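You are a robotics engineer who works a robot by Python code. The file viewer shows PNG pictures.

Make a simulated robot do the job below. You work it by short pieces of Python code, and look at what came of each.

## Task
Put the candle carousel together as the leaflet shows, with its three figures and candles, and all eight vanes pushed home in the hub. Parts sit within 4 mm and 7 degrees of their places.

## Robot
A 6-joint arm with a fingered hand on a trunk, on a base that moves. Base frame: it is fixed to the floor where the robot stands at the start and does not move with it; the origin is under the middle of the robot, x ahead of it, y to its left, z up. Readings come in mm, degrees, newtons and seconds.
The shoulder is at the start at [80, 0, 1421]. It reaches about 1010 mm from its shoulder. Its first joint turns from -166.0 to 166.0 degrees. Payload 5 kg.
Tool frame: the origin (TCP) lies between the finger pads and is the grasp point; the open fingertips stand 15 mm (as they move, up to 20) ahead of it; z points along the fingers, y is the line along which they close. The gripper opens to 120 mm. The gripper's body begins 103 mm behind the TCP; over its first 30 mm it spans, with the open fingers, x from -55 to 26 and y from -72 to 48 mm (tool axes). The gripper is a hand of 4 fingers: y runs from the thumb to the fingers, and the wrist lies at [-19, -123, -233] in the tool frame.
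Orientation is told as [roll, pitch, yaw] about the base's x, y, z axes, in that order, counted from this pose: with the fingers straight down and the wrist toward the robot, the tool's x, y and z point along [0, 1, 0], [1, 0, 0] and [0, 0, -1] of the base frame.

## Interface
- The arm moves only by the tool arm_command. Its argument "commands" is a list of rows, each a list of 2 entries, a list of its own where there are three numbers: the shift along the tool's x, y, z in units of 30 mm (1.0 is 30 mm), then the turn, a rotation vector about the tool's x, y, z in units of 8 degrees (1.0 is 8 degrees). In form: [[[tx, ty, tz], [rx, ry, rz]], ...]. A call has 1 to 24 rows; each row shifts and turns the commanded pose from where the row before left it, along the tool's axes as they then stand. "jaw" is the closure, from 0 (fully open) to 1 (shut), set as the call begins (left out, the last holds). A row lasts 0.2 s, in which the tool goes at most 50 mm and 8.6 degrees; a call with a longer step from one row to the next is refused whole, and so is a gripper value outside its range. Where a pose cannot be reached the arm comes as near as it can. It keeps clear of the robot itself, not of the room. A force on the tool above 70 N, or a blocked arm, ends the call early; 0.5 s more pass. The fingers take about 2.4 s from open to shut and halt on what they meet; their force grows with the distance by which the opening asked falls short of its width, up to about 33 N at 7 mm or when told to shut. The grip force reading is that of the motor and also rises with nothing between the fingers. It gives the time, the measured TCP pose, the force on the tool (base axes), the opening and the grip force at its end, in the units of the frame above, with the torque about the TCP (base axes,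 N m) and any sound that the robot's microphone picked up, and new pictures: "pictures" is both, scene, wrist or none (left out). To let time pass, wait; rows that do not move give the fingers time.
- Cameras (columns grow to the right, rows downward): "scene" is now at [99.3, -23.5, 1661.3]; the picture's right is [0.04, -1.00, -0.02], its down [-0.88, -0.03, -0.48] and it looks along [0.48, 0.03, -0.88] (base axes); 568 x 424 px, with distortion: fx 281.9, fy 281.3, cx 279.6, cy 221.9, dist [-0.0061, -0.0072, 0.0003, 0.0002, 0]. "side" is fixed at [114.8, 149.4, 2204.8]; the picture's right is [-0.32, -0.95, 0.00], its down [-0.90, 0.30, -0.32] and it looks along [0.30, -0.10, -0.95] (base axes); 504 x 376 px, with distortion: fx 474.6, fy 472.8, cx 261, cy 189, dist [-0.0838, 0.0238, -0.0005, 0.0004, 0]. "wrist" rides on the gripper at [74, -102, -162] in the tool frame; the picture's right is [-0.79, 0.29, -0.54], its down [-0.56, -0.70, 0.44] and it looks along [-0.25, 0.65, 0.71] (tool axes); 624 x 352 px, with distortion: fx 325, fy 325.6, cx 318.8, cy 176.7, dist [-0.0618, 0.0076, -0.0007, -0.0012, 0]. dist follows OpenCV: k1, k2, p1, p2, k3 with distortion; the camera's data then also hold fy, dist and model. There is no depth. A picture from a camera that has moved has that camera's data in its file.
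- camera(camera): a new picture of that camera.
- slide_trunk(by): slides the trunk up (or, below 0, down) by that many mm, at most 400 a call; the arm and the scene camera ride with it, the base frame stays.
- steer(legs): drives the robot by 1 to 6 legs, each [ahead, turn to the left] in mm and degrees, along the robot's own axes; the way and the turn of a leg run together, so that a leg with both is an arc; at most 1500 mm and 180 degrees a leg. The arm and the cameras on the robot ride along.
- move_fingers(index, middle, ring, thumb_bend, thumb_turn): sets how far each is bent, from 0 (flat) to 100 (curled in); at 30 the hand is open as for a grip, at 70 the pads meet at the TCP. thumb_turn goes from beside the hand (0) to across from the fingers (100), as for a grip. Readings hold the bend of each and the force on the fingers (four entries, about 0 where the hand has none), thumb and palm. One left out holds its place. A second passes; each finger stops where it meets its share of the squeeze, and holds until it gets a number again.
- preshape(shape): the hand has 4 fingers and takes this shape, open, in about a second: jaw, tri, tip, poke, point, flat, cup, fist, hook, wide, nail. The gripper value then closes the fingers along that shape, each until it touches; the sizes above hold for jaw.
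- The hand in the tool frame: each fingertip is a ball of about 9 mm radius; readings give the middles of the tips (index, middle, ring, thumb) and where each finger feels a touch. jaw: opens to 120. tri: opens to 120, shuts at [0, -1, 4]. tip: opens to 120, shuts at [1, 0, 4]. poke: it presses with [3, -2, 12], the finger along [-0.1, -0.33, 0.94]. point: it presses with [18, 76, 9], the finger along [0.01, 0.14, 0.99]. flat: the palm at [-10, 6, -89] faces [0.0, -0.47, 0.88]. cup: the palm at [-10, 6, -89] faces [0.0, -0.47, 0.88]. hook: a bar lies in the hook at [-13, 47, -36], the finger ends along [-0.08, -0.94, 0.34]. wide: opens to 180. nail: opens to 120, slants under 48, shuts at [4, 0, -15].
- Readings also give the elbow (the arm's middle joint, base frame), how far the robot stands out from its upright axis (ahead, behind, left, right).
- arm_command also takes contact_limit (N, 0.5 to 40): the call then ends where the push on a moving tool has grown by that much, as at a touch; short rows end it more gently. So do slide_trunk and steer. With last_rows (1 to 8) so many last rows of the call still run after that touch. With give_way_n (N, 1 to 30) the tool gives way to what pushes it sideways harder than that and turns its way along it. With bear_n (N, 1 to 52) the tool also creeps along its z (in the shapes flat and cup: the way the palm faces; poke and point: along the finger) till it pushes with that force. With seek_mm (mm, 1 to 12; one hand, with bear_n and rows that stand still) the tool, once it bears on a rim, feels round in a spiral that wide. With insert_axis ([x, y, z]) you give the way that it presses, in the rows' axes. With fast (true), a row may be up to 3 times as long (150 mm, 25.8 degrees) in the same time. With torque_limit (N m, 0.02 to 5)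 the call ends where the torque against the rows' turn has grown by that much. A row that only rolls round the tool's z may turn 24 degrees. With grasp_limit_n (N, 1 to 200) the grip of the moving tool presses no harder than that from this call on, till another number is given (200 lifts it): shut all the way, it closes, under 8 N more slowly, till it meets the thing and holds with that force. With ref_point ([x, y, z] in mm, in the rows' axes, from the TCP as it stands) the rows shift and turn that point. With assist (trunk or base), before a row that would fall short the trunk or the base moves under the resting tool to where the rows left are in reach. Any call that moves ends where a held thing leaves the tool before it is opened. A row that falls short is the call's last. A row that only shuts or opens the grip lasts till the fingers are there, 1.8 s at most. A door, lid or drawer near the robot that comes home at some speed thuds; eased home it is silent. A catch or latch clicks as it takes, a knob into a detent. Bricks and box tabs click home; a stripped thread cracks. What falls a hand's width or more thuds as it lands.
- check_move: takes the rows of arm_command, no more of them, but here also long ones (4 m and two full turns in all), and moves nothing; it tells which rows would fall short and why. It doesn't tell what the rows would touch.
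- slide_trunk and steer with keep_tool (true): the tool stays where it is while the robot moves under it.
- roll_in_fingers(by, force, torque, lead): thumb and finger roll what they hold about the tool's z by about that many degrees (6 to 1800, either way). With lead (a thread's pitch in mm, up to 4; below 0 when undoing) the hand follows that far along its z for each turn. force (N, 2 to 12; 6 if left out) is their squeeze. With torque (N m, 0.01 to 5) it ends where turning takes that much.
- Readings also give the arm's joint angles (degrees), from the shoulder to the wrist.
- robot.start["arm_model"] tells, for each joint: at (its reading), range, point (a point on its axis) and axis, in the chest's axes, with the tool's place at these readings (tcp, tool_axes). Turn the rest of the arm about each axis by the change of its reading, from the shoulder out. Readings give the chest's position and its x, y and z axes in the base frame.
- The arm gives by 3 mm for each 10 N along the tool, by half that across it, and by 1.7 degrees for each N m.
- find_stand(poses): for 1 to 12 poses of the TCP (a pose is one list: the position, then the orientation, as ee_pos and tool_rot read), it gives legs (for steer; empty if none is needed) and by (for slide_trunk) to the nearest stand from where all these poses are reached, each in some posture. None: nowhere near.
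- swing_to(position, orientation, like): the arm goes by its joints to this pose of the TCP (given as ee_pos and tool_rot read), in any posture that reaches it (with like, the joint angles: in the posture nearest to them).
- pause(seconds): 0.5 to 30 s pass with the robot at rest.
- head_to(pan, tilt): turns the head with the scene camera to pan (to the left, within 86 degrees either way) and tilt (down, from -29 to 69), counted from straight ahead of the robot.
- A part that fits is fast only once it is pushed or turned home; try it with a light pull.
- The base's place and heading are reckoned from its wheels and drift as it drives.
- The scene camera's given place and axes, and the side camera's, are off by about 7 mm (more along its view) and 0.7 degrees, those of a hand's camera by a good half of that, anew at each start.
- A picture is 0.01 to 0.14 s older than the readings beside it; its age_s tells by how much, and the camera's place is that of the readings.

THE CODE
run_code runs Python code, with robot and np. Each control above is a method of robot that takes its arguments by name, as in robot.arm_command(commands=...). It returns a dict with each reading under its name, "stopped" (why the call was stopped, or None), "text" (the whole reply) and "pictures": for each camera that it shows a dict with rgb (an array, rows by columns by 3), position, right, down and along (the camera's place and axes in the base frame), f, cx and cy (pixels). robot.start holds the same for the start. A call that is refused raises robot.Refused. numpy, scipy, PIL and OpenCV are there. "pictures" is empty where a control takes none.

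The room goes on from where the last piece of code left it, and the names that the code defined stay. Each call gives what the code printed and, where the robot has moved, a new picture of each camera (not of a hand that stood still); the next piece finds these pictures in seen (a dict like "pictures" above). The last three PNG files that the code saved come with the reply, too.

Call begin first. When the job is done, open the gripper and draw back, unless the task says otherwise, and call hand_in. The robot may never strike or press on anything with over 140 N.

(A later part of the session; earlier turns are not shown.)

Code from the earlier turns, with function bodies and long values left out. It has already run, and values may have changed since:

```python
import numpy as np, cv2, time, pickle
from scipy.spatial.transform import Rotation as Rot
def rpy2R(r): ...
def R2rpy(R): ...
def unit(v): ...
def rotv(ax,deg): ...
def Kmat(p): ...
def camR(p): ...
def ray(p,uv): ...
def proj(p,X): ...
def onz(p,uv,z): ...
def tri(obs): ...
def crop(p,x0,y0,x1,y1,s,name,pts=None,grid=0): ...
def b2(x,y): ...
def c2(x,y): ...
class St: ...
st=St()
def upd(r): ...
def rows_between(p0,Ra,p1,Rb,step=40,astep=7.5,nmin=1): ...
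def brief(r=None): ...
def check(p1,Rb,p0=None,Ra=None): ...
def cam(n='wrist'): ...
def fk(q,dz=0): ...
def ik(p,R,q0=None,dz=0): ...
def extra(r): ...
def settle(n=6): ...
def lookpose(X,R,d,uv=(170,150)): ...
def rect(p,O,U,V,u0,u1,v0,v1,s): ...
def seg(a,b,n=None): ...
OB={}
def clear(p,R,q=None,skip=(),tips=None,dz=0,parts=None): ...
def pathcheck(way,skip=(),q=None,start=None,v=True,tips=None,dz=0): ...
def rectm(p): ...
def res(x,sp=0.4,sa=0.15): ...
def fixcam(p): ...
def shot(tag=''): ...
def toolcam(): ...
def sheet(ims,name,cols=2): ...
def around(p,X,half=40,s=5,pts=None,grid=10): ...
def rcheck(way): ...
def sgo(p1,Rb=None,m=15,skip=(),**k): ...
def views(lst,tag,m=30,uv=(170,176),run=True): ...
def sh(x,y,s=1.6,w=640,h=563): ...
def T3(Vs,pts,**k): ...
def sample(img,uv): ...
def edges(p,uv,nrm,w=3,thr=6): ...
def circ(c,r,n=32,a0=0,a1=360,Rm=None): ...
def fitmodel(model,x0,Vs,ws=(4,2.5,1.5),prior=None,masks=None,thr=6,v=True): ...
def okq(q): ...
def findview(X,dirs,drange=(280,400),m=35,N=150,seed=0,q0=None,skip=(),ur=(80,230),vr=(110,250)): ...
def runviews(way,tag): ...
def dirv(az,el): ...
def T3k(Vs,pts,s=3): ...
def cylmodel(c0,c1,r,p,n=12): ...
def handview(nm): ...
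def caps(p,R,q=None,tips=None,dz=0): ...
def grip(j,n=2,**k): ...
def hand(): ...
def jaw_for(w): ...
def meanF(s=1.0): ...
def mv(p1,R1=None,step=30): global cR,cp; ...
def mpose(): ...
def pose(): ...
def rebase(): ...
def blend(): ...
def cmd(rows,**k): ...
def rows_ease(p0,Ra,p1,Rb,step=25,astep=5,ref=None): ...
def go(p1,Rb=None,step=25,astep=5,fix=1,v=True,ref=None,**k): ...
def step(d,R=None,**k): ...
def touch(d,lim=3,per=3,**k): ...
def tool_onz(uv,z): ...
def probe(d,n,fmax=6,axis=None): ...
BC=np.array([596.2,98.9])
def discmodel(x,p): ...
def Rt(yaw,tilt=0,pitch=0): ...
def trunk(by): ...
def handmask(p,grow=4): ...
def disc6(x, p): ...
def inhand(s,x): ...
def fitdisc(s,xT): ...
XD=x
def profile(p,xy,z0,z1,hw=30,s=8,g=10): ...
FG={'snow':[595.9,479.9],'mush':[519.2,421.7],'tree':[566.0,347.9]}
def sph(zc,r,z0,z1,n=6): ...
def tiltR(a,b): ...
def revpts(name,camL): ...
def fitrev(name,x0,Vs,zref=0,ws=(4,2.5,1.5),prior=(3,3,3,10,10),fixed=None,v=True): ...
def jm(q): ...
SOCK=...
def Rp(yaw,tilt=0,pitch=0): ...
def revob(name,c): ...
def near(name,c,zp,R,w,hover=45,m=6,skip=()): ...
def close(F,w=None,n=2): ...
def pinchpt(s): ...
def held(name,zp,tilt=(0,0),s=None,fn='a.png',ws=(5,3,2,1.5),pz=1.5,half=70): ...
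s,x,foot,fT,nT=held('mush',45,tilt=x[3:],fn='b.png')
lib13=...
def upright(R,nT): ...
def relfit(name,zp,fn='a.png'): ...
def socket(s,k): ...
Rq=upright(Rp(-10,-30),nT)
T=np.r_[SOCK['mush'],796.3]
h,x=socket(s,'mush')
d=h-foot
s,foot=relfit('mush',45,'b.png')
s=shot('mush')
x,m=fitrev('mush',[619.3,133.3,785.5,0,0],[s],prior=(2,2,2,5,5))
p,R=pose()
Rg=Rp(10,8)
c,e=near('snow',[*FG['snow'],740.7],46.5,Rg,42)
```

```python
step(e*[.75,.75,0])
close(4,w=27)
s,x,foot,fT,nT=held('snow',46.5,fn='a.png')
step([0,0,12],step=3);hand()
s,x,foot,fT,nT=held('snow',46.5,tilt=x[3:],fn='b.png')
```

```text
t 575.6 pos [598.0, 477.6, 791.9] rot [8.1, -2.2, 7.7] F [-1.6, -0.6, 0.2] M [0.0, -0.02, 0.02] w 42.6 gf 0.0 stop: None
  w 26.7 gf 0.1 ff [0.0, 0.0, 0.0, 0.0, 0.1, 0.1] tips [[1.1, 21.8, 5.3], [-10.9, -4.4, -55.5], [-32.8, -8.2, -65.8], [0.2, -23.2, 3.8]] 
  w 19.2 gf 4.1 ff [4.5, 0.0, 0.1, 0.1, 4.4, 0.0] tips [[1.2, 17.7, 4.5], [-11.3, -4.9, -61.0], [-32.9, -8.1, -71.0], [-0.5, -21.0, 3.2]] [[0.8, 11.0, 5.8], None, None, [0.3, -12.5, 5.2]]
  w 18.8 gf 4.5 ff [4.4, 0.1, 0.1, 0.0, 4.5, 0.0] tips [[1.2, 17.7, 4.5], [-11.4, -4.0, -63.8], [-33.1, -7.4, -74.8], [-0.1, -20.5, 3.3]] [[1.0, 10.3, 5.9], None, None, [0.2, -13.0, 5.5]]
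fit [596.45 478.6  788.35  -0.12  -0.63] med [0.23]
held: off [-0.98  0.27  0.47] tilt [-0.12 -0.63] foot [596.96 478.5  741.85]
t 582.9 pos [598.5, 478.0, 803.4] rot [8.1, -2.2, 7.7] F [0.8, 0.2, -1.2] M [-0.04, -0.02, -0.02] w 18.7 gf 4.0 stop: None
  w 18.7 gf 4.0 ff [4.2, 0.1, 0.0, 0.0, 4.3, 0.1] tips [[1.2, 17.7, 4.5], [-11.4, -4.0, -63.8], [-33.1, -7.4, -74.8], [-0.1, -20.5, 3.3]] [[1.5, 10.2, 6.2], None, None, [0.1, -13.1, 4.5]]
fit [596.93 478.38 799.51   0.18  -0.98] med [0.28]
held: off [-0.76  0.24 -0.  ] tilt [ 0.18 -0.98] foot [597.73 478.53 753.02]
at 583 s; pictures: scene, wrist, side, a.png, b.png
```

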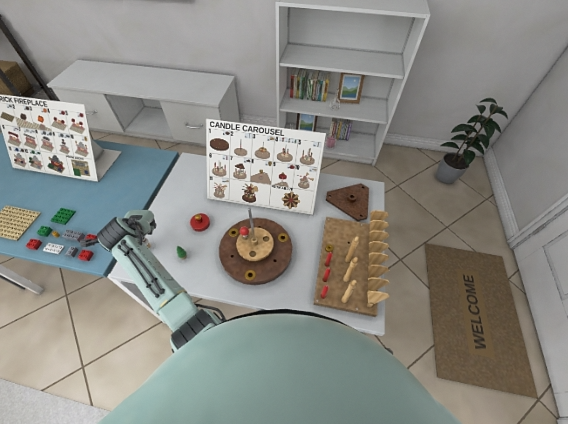

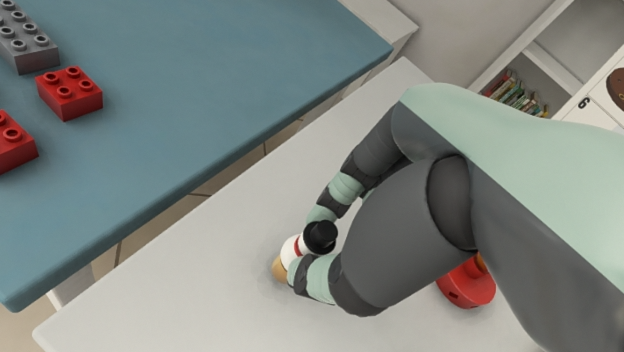

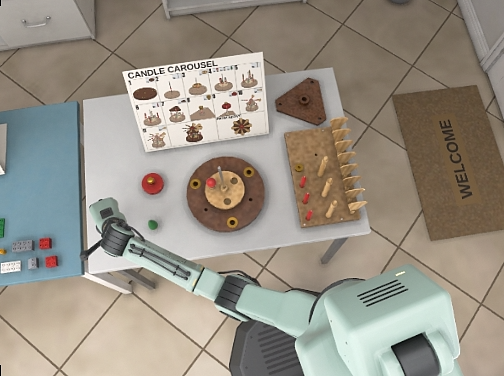

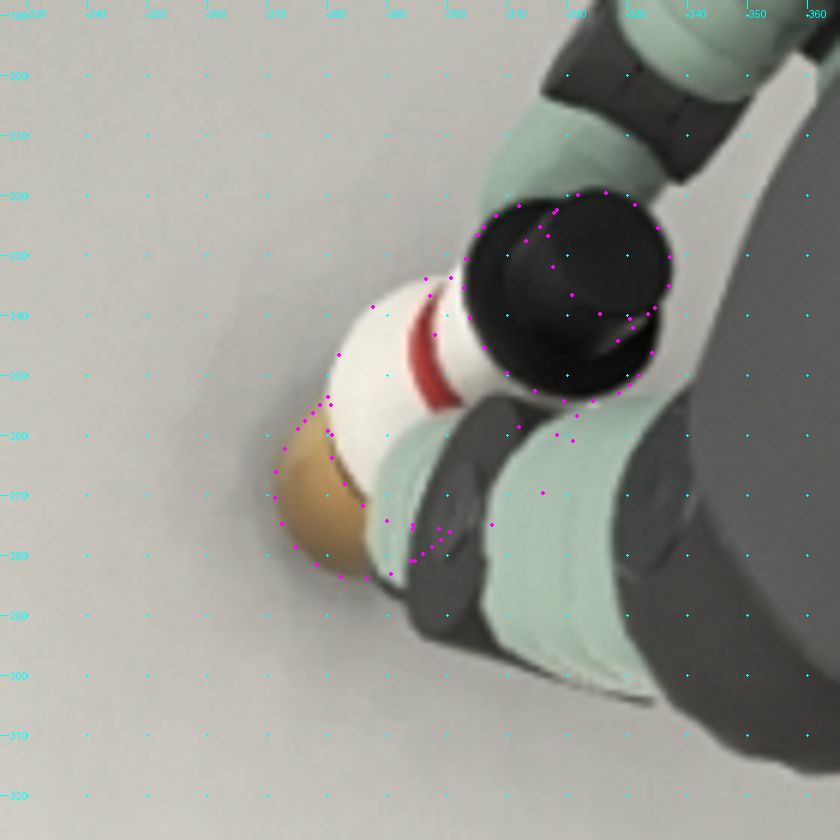

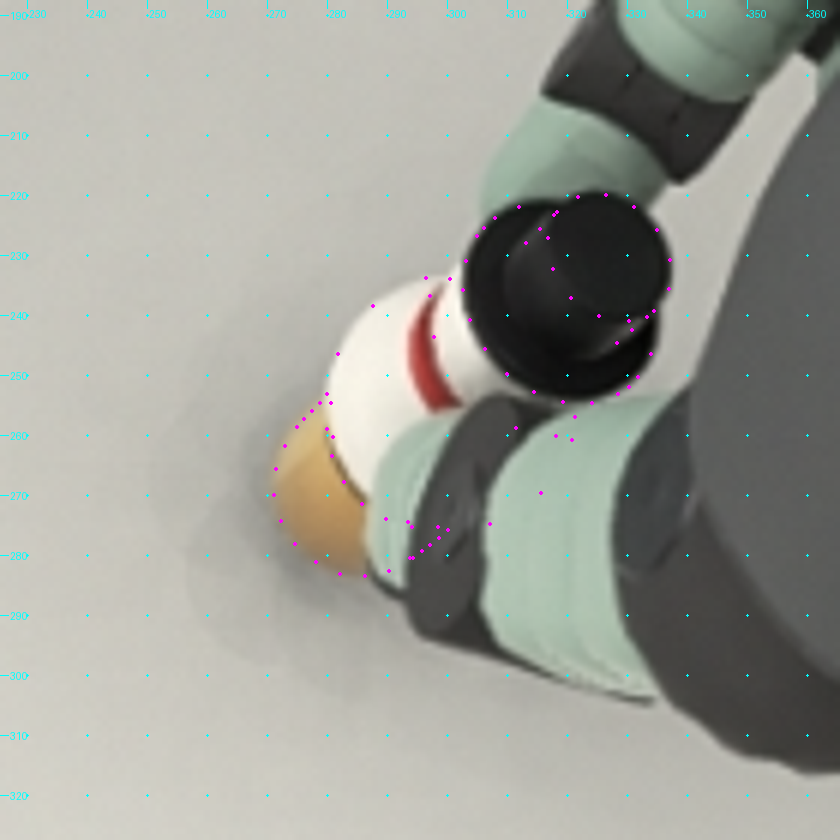

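```python
st.fT,st.nT=fT,nT
step([0,0,90],step=12,fix=0)
Rq=upright(Rp(25,8),nT);a=np.radians(56.8+240);T=np.r_[BC+41.1*np.array([np.cos(a),np.sin(a)]),796.3]
pT=T-Rq@fT
way=[(np.array([640,260,1060.]),Rq),(np.array([635,20,1060.]),Rq),(pT+[15,-35,60],Rq),(pT+[0,0,14],Rq),(pT+[0,0,-11],Rq)]
o=pathcheck(way,skip=('disc',));print(rcheck(way))
assert min(a[0][0] for a in o)>12
for p,R in way[:3]: sgo(p,R,step=16,astep=3,fix=0,skip=('disc',),m=12)
go(*way[3],step=8)
s,foot=relfit('snow',46.5);h,x=socket(s,'snow');print(h,h-foot)
crop(s,120,120,380,352,4,'b.png',pts=proj(s,disc6(np.r_[x[0],x[1],XD[2],0,0,x[2]],s)[0]))
```

```text
t 586.8 pos [598.2, 477.7, 892.8] rot [8.1, -2.2, 7.7] F [0.1, 0.6, 0.4] M [-0.03, 0.0, 0.01] w 18.6 gf 4.0 stop: None
[ 640.  260. 1060.] [ 8.02 -1.26 22.71] clear (128.3, 'th', 'tree') ikerr 0.0 jump 5 [ -19.85   32.21    0.    112.29    8.32 -105.6     4.71]
[ 635.   20. 1060.] [ 8.02 -1.26 22.71] clear (67.7, 'th', 'rod') ikerr 0.0 jump 3 [   9.86   29.71    0.    117.52   27.8  -113.29  -11.09]
[632.16  26.68 906.6 ] [ 8.02 -1.26 22.71] clear (70.9, 'th', 'rod') ikerr 0.0 jump 4 [  9.06  15.56   0.   108.6   24.96 -92.32 -21.03]
[617.16  61.68 860.6 ] [ 8.02 -1.26 22.71] clear (29.4, 'palm', 'rod') ikerr 0.0 jump 4 [  4.76  10.47   0.   107.31  22.73 -85.   -20.24]
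[617.16  61.68 835.6 ] [ 8.02 -1.26 22.71] clear (29.5, 'palm', 'rod') ikerr 0.0 jump 2 [  4.76   9.35   0.   104.38  22.92 -81.26 -21.82]
(True, 'every row is in reach')
t 592.5 pos [639.4, 259.9, 1059.4] rot [8.2, -1.4, 22.8] F [0.4, 0.2, 0.2] M [0.02, 0.02, -0.01] w 18.6 gf 3.9 stop: None
t 597.3 pos [635.6, 18.6, 1058.7] rot [8.2, -1.3, 22.8] F [0.1, -0.5, 0.2] M [0.06, 0.0, 0.01] w 18.6 gf 3.5 stop: None
t 601.6 pos [632.4, 26.0, 906.2] rot [8.2, -1.4, 22.8] F [-0.6, 0.3, 0.1] M [-0.01, 0.06, 0.02] w 18.6 gf 3.6 stop: None
t 605.8 pos [617.2, 61.2, 859.7] rot [8.2, -1.4, 22.8] F [-0.5, -0.5, -1.0] M [0.01, 0.01, -0.02] w 18.1 gf 4.3 stop: None
fit [615.56  61.95 855.94  -0.28   1.69] med [0.19]
held: off [-1.14 -0.14  0.51] tilt [-0.28  1.69] foot [614.18  61.72 809.46]
fit [596.33  99.47  55.51] med [0.31]
[614.04  62.37 796.35] [ -0.14   0.65 -13.12]
at 606 s; pictures: scene, wrist, side, a.png, b.png
```

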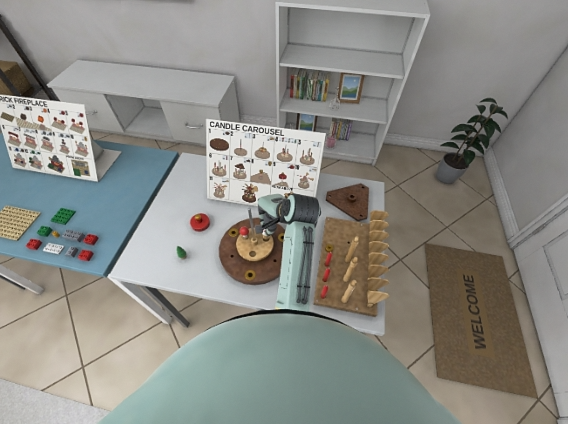

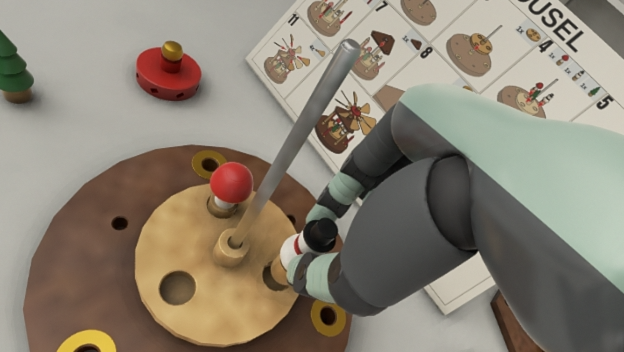

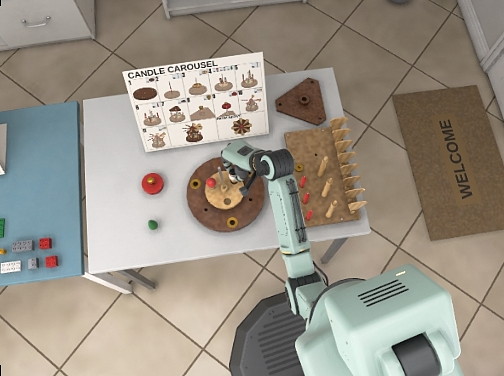

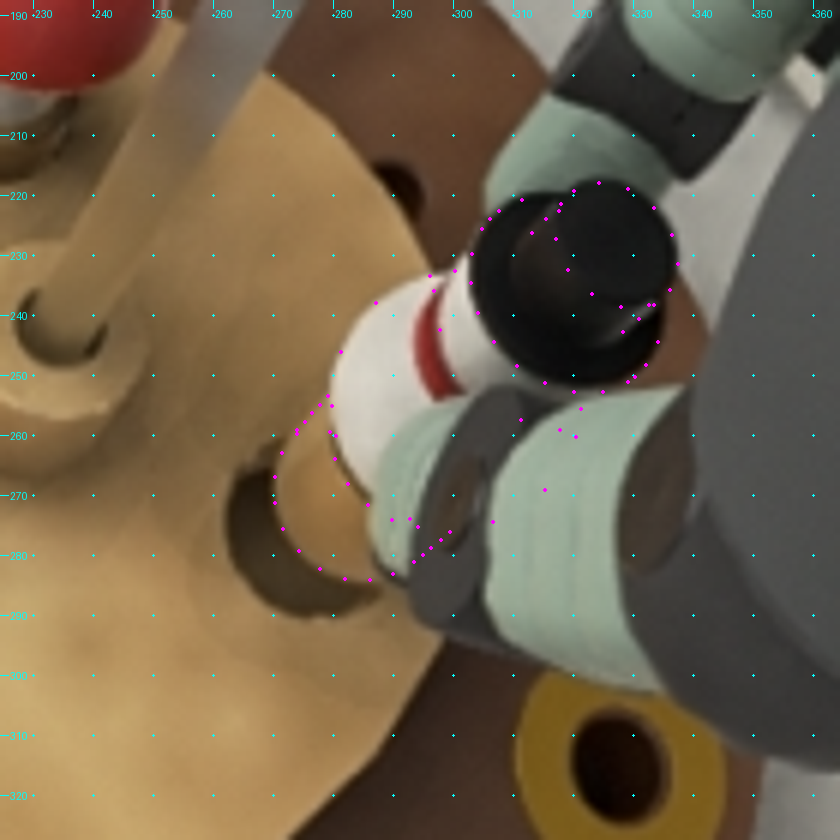

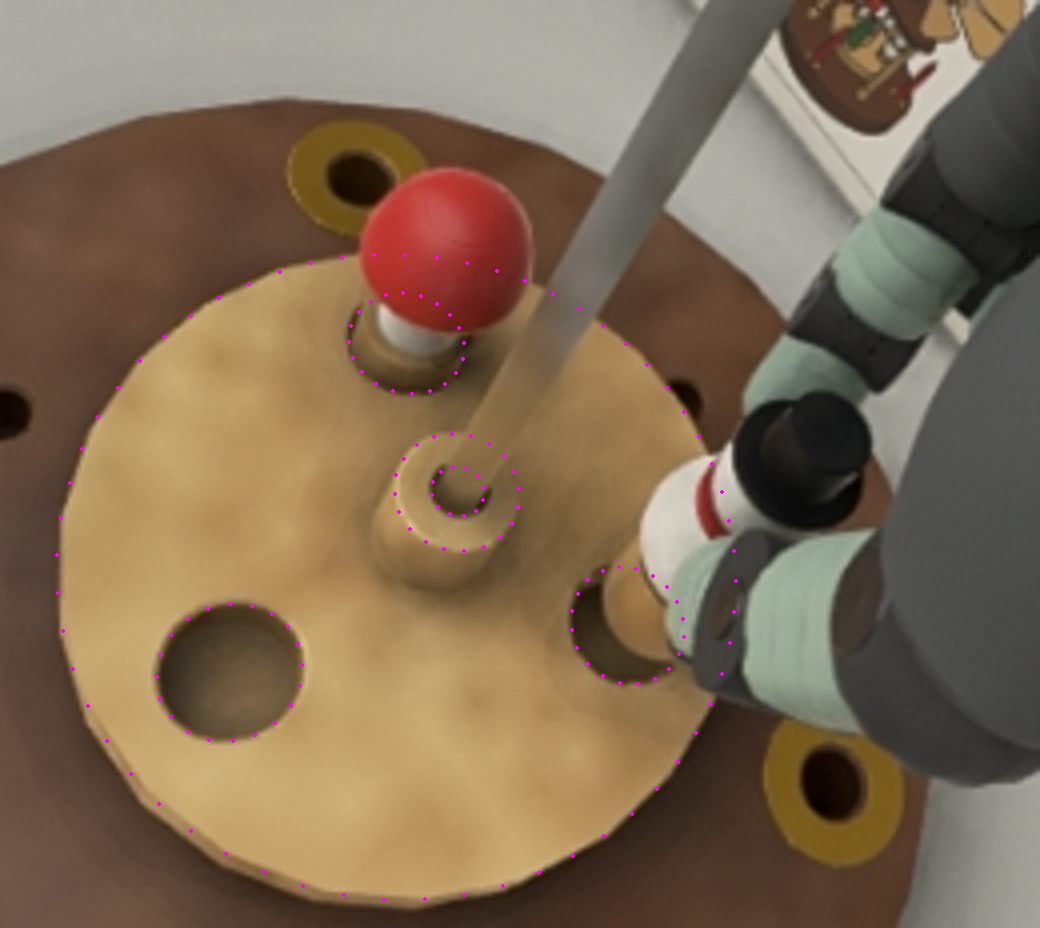

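```python
d=h-foot;step([d[0],d[1],-9],step=3)
s,foot=relfit('snow',46.5);h,x=socket(s,'snow');d=h-foot;print(h,d)
touch([d[0]*.5,d[1]*.5,-18],lim=1.8,per=1)
s=shot('snow');print('foot',s['tp']+s['tR']@st.fT);hand();around(s,pinchpt(s)-[0,0,20],70,6).save('b.png')
```

```text
t 608.3 pos [616.6, 61.3, 851.3] rot [8.2, -1.4, 22.8] F [-0.4, -0.1, -0.5] M [-0.02, 0.02, -0.01] w 18.0 gf 4.0 stop: None
fit [613.59  62.07 845.15   0.31   3.73] med [0.34]
held: off [-0.68 -1.02 -0.81] tilt [0.31 3.73] foot [610.57  62.32 798.75]
fit [595.93  99.32  55.48] med [0.38]
[613.62  62.22 796.35] [ 3.05 -0.1  -2.4 ]
   >> stopped in row 17: the force on the tool changed by as much as was asked; the commanded pose now lies on the row's line, as far along as the tool got
t 612.2 pos [620.2, 61.7, 837.7] rot [8.2, -1.3, 22.8] F [-0.1, 0.9, 0.8] M [-0.05, 0.0, 0.03] w 18.0 gf 3.7 stop: stopped in row 17: the force on the tool changed by as much as was asked; the commanded pose now lies on the row's line, as far along as the tool got
   moved [  3.26  -0.35 -13.6 ] meanF [-0.09  0.17  0.36]
foot [613.59  62.93 785.25]
  w 18.0 gf 4.0 ff [4.7, 0.1, 0.0, 0.0, 4.8, 0.0] tips [[1.2, 17.4, 5.7], [-10.4, -4.1, -65.2], [-33.1, -7.4, -74.8], [-0.7, -19.8, 3.6]] [[0.9, 11.3, 6.3], None, None, [0.1, -12.1, 5.1]]
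at 613 s; pictures: scene, wrist, side, a.png, b.png
```

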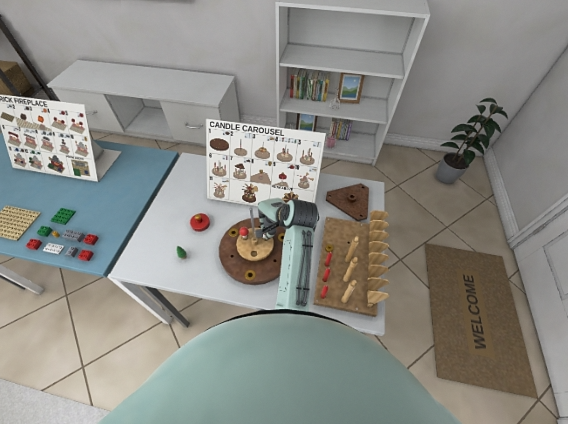

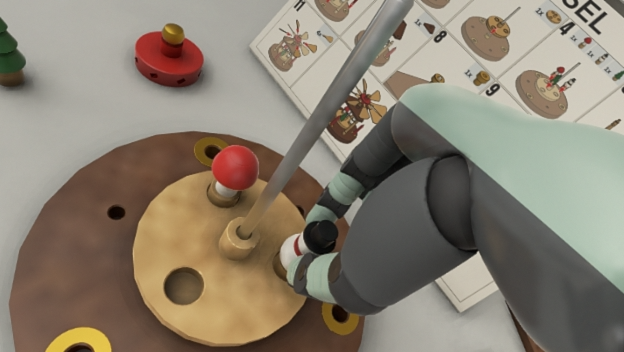

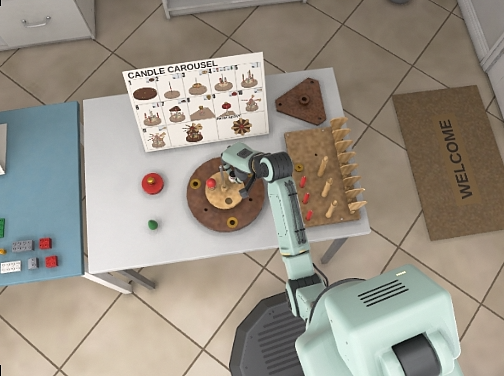

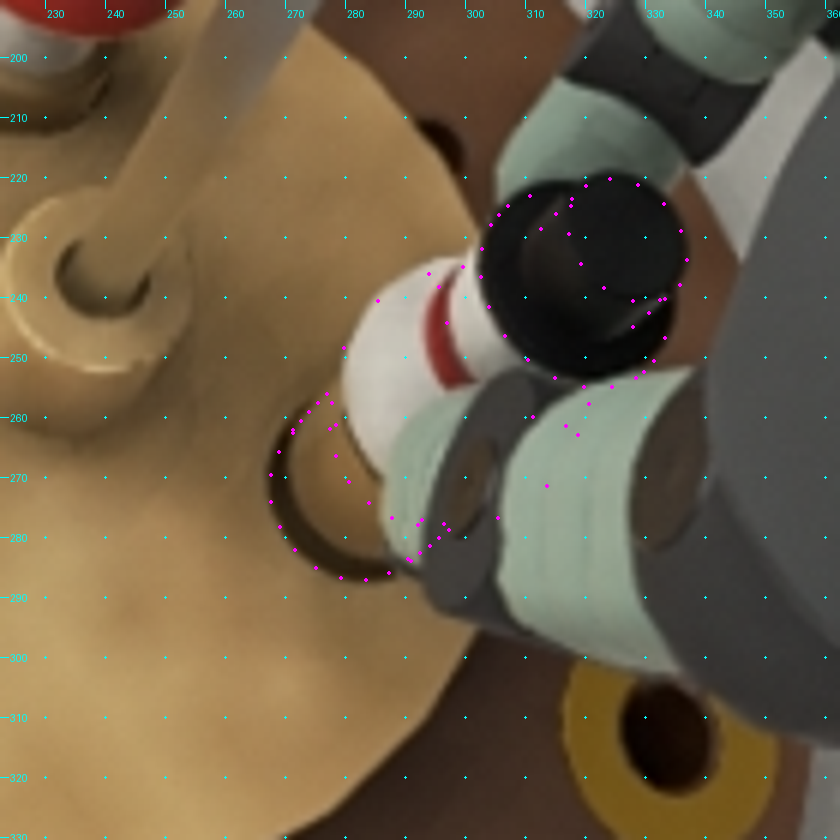

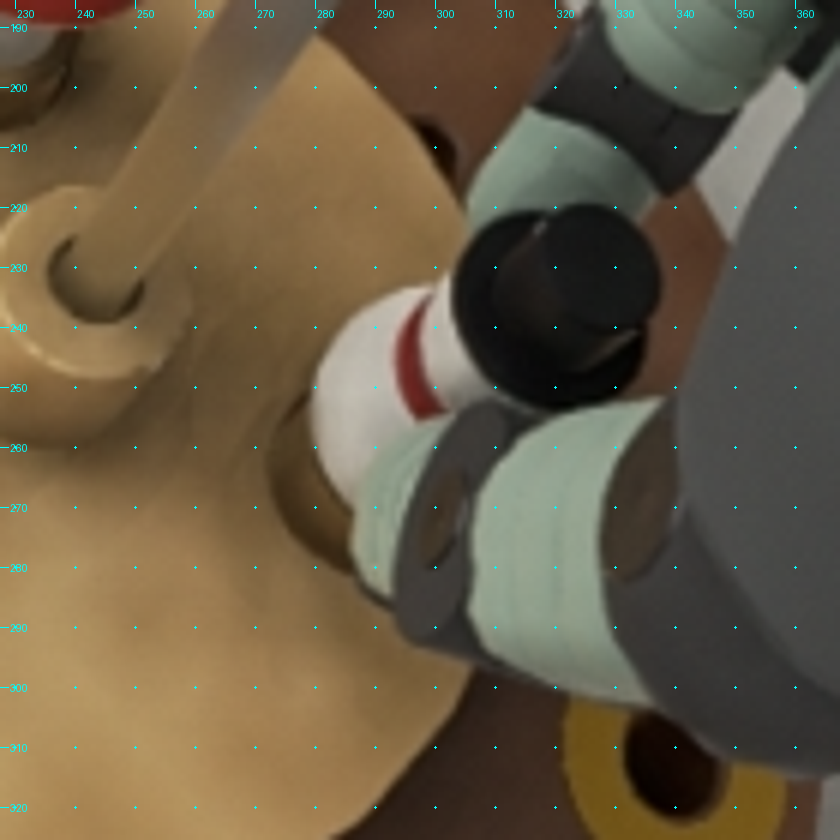

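```python
step([-1.5,0,0.3])
grip(jaw_for(42),n=3)
p,R=pose();go(p+[5,-10,45],step=8,fix=0)
s=shot('snow');around(s,[600,90,815],110,4).save('b.png')
OB['snow']=revob('snow',[614,62.2,785.5])
sgo([635,20,1040],R,m=12,fix=0)
sgo([600,250,1040],Rp(45,-15),m=12,fix=0)
Rg=Rp(60,-30)
sgo([566,348,900],Rg,fix=0)
c,e=near('tree',[*FG['tree'],740.7],49.5,Rg,42)
```

```text
t 614.6 pos [617.4, 61.5, 836.8] rot [8.2, -1.4, 22.8] F [0.1, 0.1, 0.5] M [0.02, 0.02, 0.0] w 17.3 gf 3.6 stop: None
  w 42.6 gf 0.0 ff [0.0, 0.0, 0.0, 0.0, 0.0, 0.1] tips [[1.4, 30.3, 4.6], [-12.0, -3.8, -56.0], [-33.0, -8.1, -64.7], [0.1, -30.9, 2.9]] 
t 619.9 pos [622.3, 50.5, 880.7] rot [8.2, -1.4, 22.8] F [0.7, 0.0, 0.0] M [0.03, 0.01, -0.04] w 42.6 gf 0.0 stop: None
t 623.5 pos [635.0, 19.6, 1038.4] rot [8.2, -1.3, 22.8] F [0.8, 0.2, 0.0] M [-0.02, 0.02, 0.0] w 42.6 gf 0.0 stop: None
t 627.7 pos [600.8, 248.7, 1037.8] rot [-15.2, -3.3, 44.0] F [-0.3, 0.1, -0.8] M [-0.01, -0.02, 0.01] w 42.6 gf 0.1 stop: None
t 631.3 pos [566.7, 346.9, 899.3] rot [-30.0, -3.4, 59.9] F [-1.6, -0.2, 0.7] M [-0.03, 0.02, 0.01] w 42.6 gf 0.1 stop: None
[565.47 349.02 839.31] [-29.99  -3.43  59.78] clear (84.9, 'th', 'table') ikerr 0.0 jump 5 [-41.21   8.2    0.   102.57 -11.61 -62.45 -27.37]
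[565.47 349.02 794.31] [-29.99  -3.43  59.78] clear (39.9, 'th', 'table') ikerr 0.0 jump 4 [-41.17   7.08   0.    96.32 -12.5  -55.24 -25.62]
t 635.1 pos [565.5, 349.3, 836.6] rot [-30.0, -3.4, 59.9] F [0.8, -1.0, -0.3] M [0.0, -0.01, -0.01] w 42.6 gf 0.1 stop: None
fit [566.77 348.08 739.72   0.17  -0.44] med [0.2]
hover err [ 0.24  0.31 -0.98]
t 638.9 pos [566.0, 347.4, 794.7] rot [-30.0, -3.4, 59.9] F [-0.1, -0.2, 0.3] M [0.03, 0.03, 0.04] w 42.6 gf 0.1 stop: None
fit [568.04 347.06 740.06   0.11  -0.24] med [0.25]
pinch err [-0.19  0.38 -0.47]
at 639 s; pictures: scene, wrist, side, b.png, a.png
```

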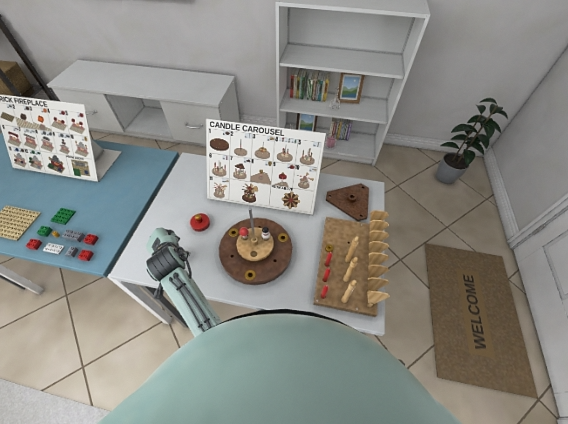

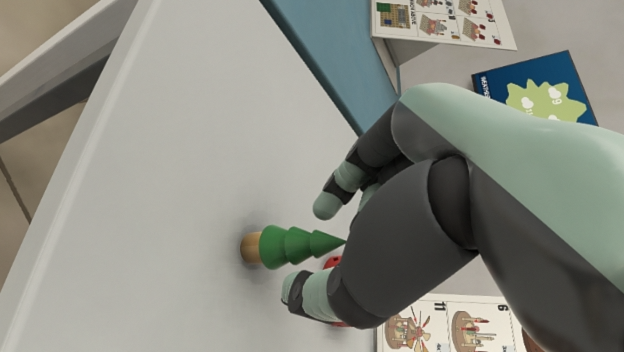

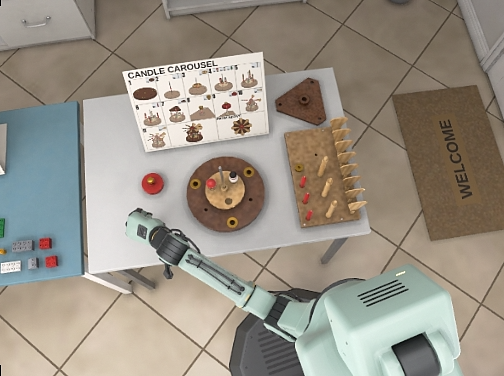

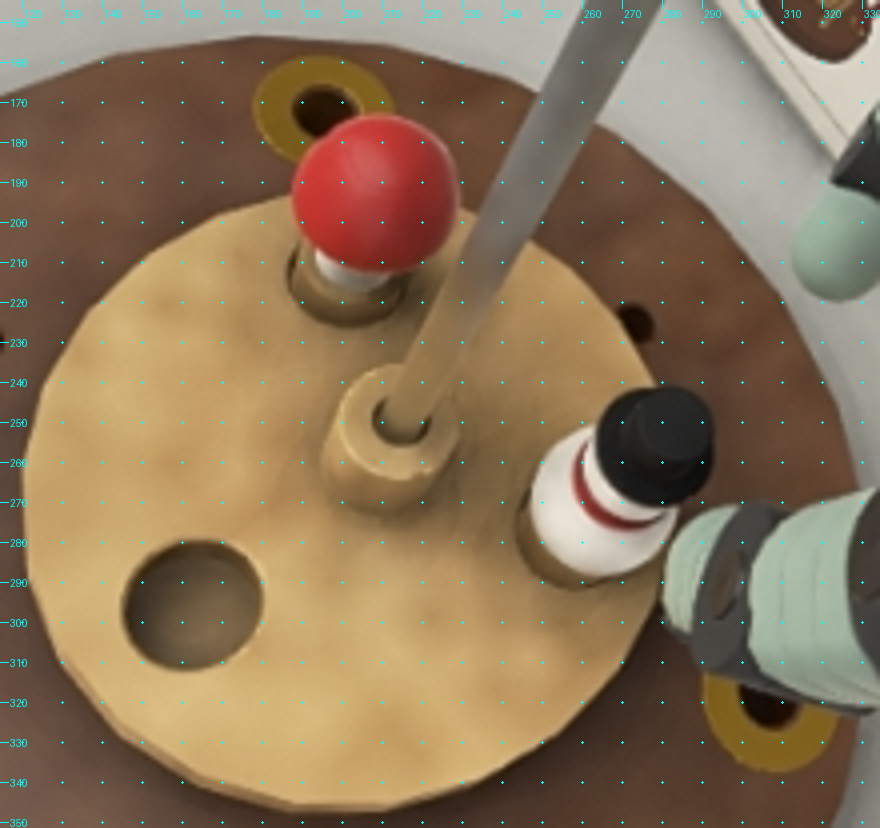

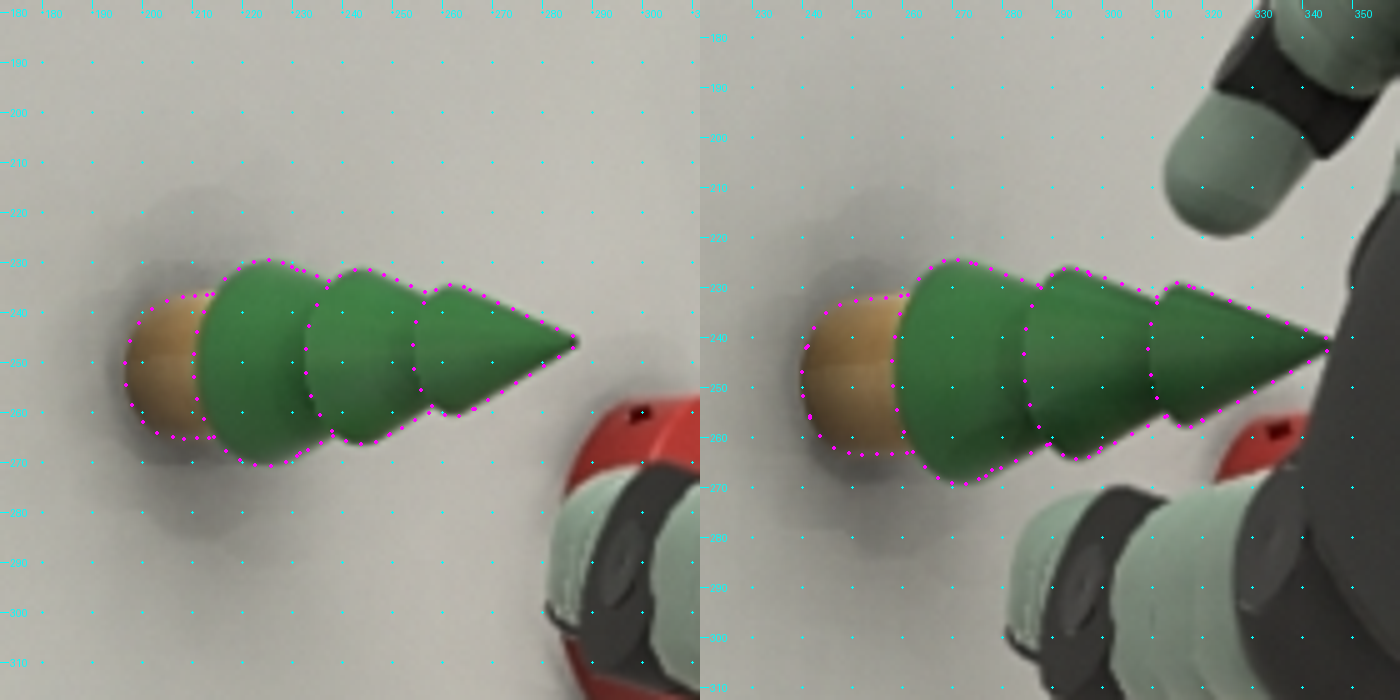

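```python
close(4,w=24)
s,x,foot,fT,nT=held('tree',49.5,fn='a.png')
step([0,0,12],step=3);hand()
s,x,foot,fT,nT=held('tree',49.5,tilt=x[3:],fn='b.png')
```

```text
w 24.4 gf 0.1 ff [0.1, 0.1, 0.1, 0.0, 0.0, 0.0] tips [[1.5, 20.5, 6.1], [-12.2, -4.4, -55.8], [-32.6, -7.5, -64.6], [0.3, -23.3, 3.9]] 
  w 14.6 gf 3.8 ff [4.0, 0.0, 0.0, 0.0, 3.7, 0.0] tips [[2.6, 18.0, 5.3], [-11.0, -4.1, -61.2], [-32.4, -8.6, -70.3], [0.7, -16.7, 4.5]] [[2.2, 10.7, 5.6], None, None, [2.1, -9.2, 5.9]]
  w 14.5 gf 4.6 ff [4.1, 0.0, 0.0, 0.0, 3.9, 0.0] tips [[2.6, 18.0, 5.3], [-10.2, -4.3, -63.6], [-32.9, -5.8, -73.3], [0.7, -16.7, 4.5]] [[1.6, 11.0, 5.2], None, None, [2.5, -9.0, 5.5]]
fit [568.45 348.63 789.93  -0.62   0.98] med [0.25]
held: off [-0.04  0.38  0.6 ] tilt [-0.62  0.98] foot [567.61 348.1  740.44]
t 646.2 pos [565.5, 348.6, 804.0] rot [-30.0, -3.4, 59.9] F [0.2, 0.5, 0.0] M [-0.04, -0.02, 0.01] w 13.2 gf 3.7 stop: None
  w 13.2 gf 3.7 ff [4.0, 0.0, 0.0, 0.0, 3.8, 0.0] tips [[2.6, 18.0, 5.3], [-10.2, -4.3, -63.6], [-32.9, -5.8, -73.3], [0.6, -16.6, 4.4]] [[1.1, 10.1, 6.0], None, None, [1.8, -9.0, 5.2]]
fit [567.19 350.05 798.94  -0.44   0.31] med [0.22]
held: off [-0.14  0.45  0.31] tilt [-0.44  0.31] foot [566.93 349.67 749.44]
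at 646 s; pictures: scene, wrist, side, a.png, b.png
```

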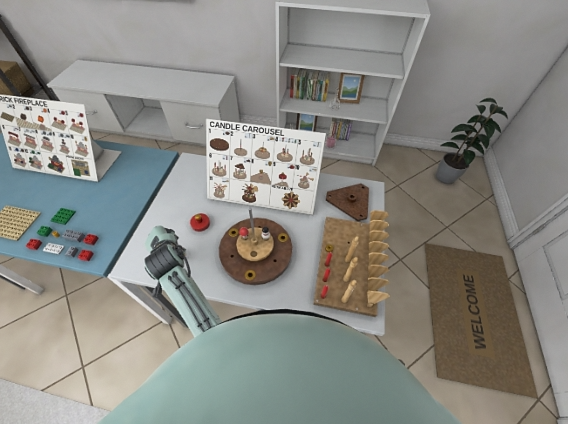

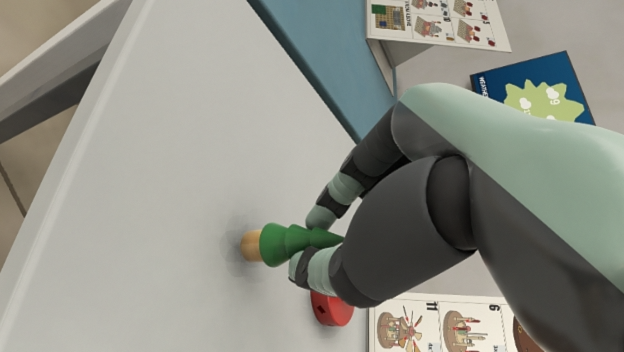

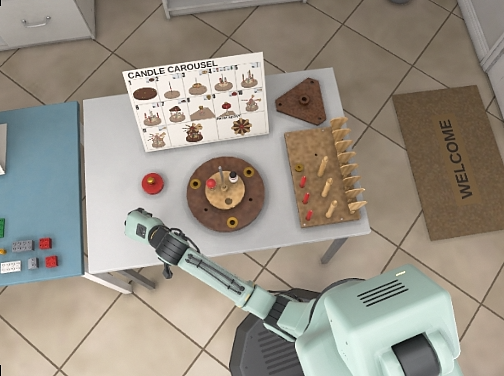

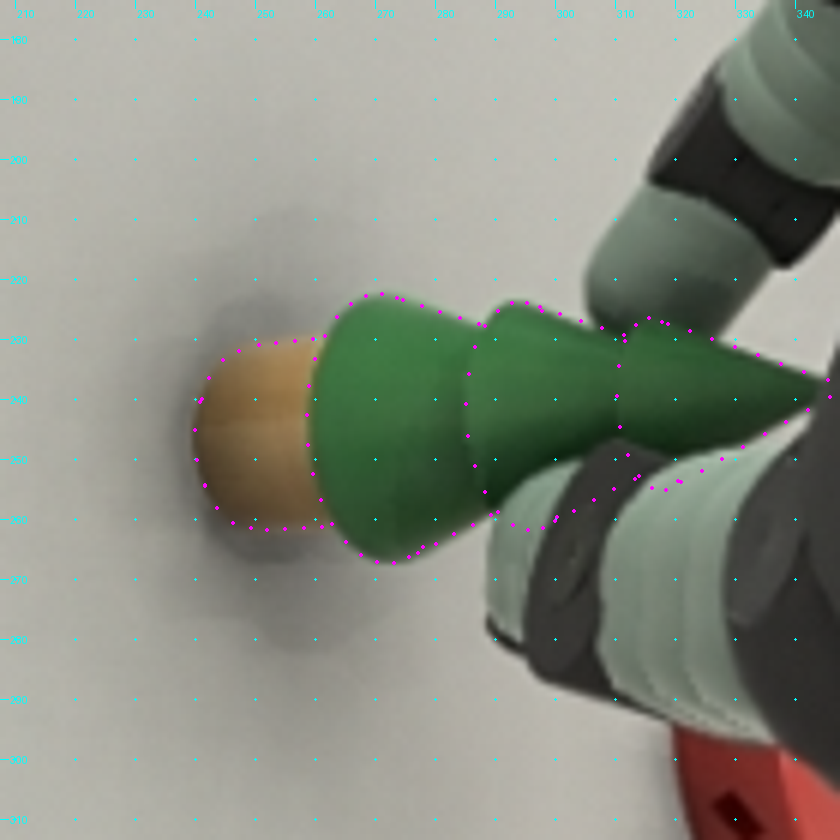

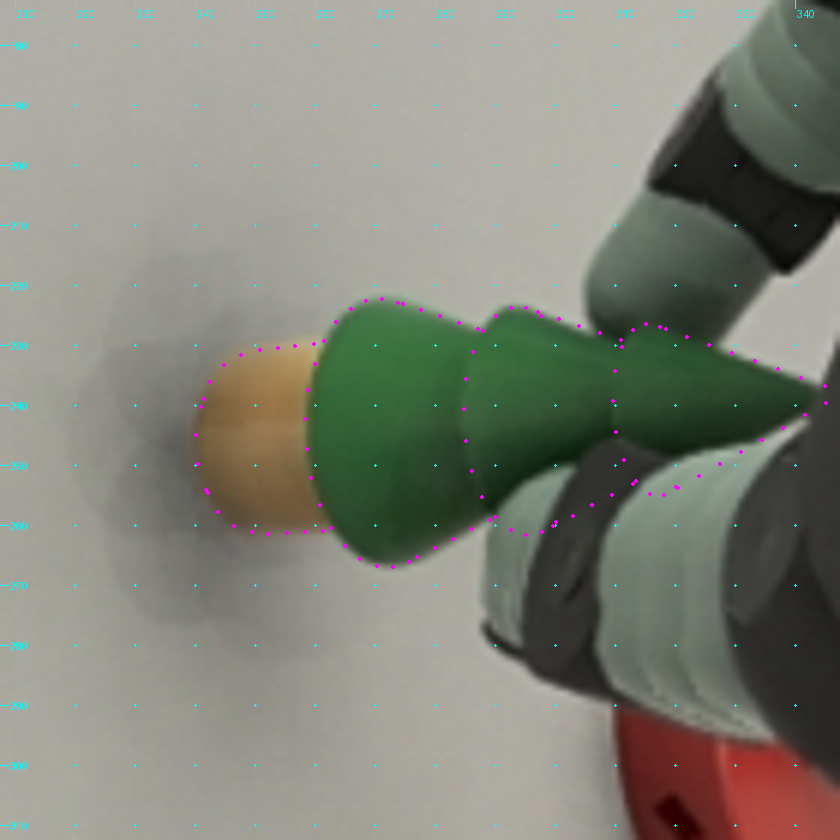

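```python
st.fT,st.nT=fT,nT
step([0,0,75],step=12,fix=0)
Rq=upright(Rp(90,-30),nT);a=np.radians(55.5+120);T=np.r_[BC+41.1*np.array([np.cos(a),np.sin(a)]),796.3]
pT=T-Rq@fT
way=[(np.array([520,230,890.]),Rq),(pT+[-25,0,35],Rq),(pT+[0,0,16],Rq),(pT+[0,0,-11],Rq)]
o=pathcheck(way,skip=('disc',));ok,t=rcheck(way);print(t)
assert min(a[0][0] for a in o)>12 and ok
for p,R in way[:2]: sgo(p,R,step=14,astep=3,fix=0,skip=('disc',),m=12)
go(*way[2],step=8)
s,foot=relfit('tree',49.5);h,x=socket(s,'tree');print(h,h-foot)
crop(s,120,120,380,352,4,'b.png',pts=proj(s,disc6(np.r_[x[0],x[1],XD[2],0,0,x[2]],s)[0]))
```

```text
t 649.0 pos [565.0, 347.2, 881.4] rot [-30.0, -3.4, 59.9] F [1.0, 0.6, -0.7] M [-0.01, 0.02, 0.02] w 13.2 gf 3.7 stop: None
[520. 230. 890.] [-30.05  -3.91  89.78] clear (111.1, 'th', 'base') ikerr 0.0 jump 10 [-15.75  -0.88   0.   122.29  31.09 -81.43 -76.87]
[529.53 100.77 885.43] [-30.05  -3.91  89.78] clear (49.1, 'f2', 'rod') ikerr 0.0 jump 4 [  6.09  -1.34   0.   121.98  43.31 -92.18 -92.21]
[554.53 100.77 866.43] [-30.05  -3.91  89.78] clear (24.0, 'f2', 'rod') ikerr 0.0 jump 3 [  5.67   1.02   0.   115.95  43.08 -89.25 -94.46]
[554.53 100.77 839.43] [-30.05  -3.91  89.78] clear (24.0, 'f2', 'rod') ikerr 0.0 jump 2 [  5.67  -0.15   0.   112.51  43.21 -85.89 -97.61]
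every row is in reach
t 653.2 pos [519.2, 230.3, 890.4] rot [-29.9, -3.9, 89.5] F [0.0, -0.5, -0.4] M [0.02, 0.01, -0.01] w 15.4 gf 3.6 stop: None
t 657.3 pos [528.2, 101.1, 886.4] rot [-29.8, -3.8, 89.6] F [1.0, 0.2, 0.2] M [-0.02, -0.01, -0.01] w 16.3 gf 4.0 stop: None
t 660.7 pos [554.1, 100.9, 867.3] rot [-30.3, -4.0, 89.7] F [0.8, 0.1, 0.7] M [0.0, 0.05, 0.03] w 14.6 gf 4.4 stop: None
fit [555.48 101.96 862.03   0.16   0.11] med [0.26]
held: off [ 0.14  1.1  -1.07] tilt [0.16 0.11] foot [555.38 102.1  812.53]
fit [596.76  99.46  59.27] med [0.34]
[555.67  99.98 796.35] [  0.28  -2.11 -16.19]
at 661 s; pictures: scene, wrist, side, a.png, b.png
```

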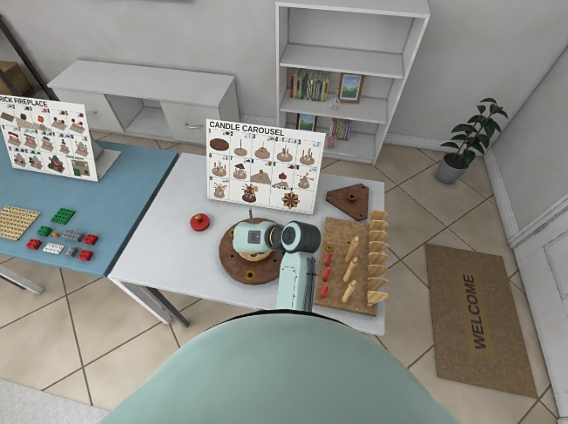

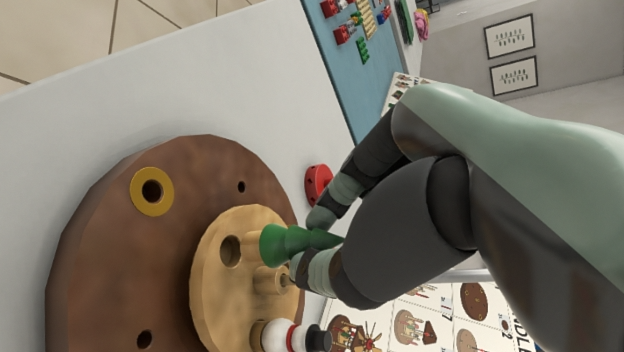

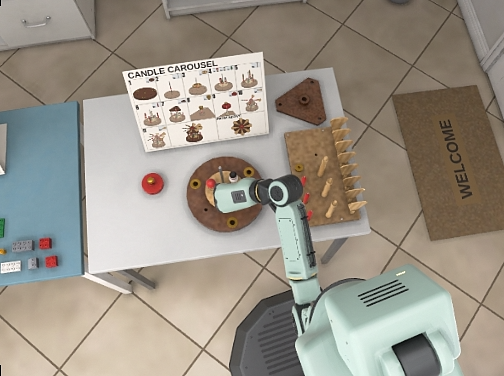

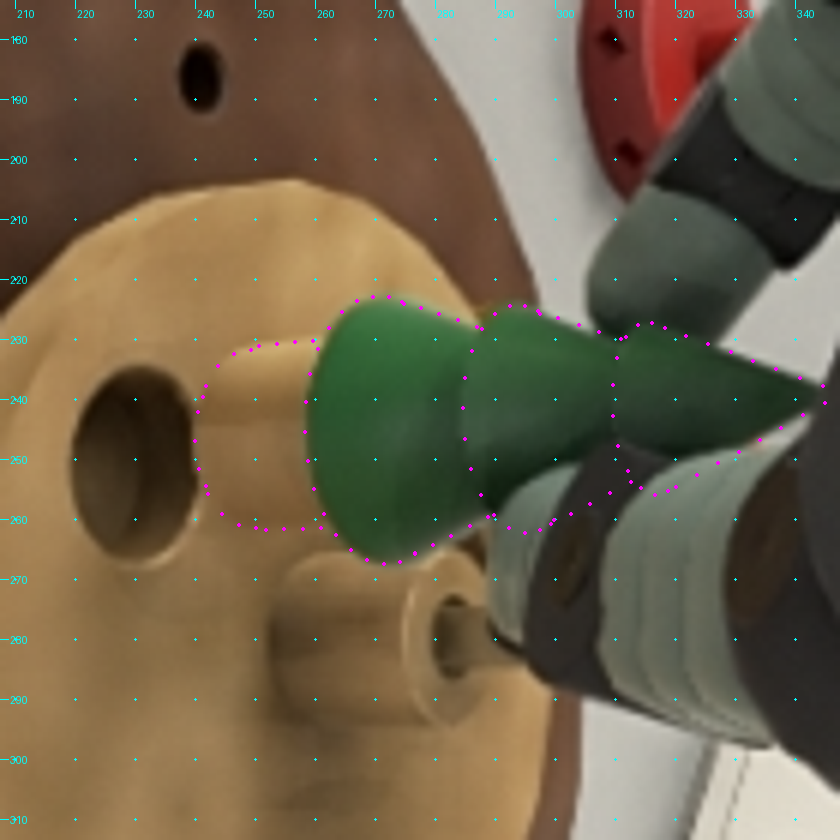

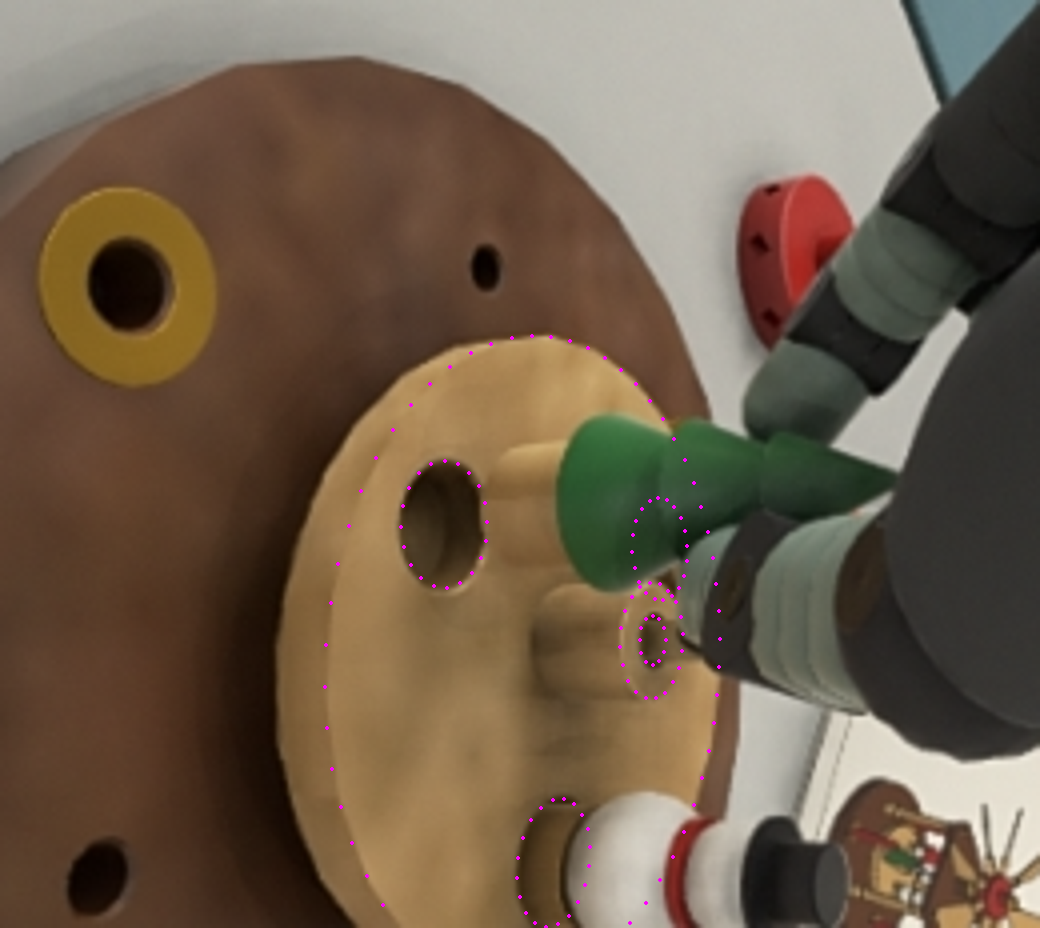

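```python
d=h-foot;step([d[0],d[1],-11],step=3)
s=shot('tree');foot=s['tp']+s['tR']@st.fT;h,x=socket(s,'tree');d=h-foot;print(h,d)
around(s,foot,50,8).save('a.png')
touch([d[0]*.5,d[1]*.5,-20],lim=1.8,per=1)
s=shot('tree');print('foot',s['tp']+s['tR']@st.fT);hand();around(s,pinchpt(s)-[0,0,20],70,6).save('b.png')
```

```text
t 663.1 pos [554.1, 98.9, 855.9] rot [-30.3, -4.0, 89.7] F [-0.4, -0.3, 0.0] M [0.02, -0.02, -0.02] w 16.2 gf 4.1 stop: None
fit [597.36  99.44  57.97] med [0.31]
[556.28 100.9  796.35] [ 0.05  0.76 -4.84]
   >> stopped in row 21: the force on the tool changed by as much as was asked; the commanded pose now lies on the row's line, as far along as the tool got
t 667.9 pos [554.1, 99.7, 837.4] rot [-30.3, -4.0, 89.7] F [-0.1, 0.3, 0.5] M [0.0, -0.02, 0.01] w 16.0 gf 4.1 stop: stopped in row 21: the force on the tool changed by as much as was asked; the commanded pose now lies on the row's line, as far along as the tool got
   moved [ -0.5    0.97 -18.16] meanF [0.13 0.01 0.45]
foot [555.3  101.53 783.52]
  w 16.0 gf 4.1 ff [4.4, 0.0, 0.0, 0.1, 4.4, 0.0] tips [[2.0, 16.6, 4.9], [-10.2, -4.3, -63.6], [-32.9, -5.8, -73.3], [1.2, -16.7, 3.9]] [[2.0, 9.6, 6.3], None, None, [2.4, -9.2, 4.0]]
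at 669 s; pictures: scene, wrist, side, a.png, b.png
```

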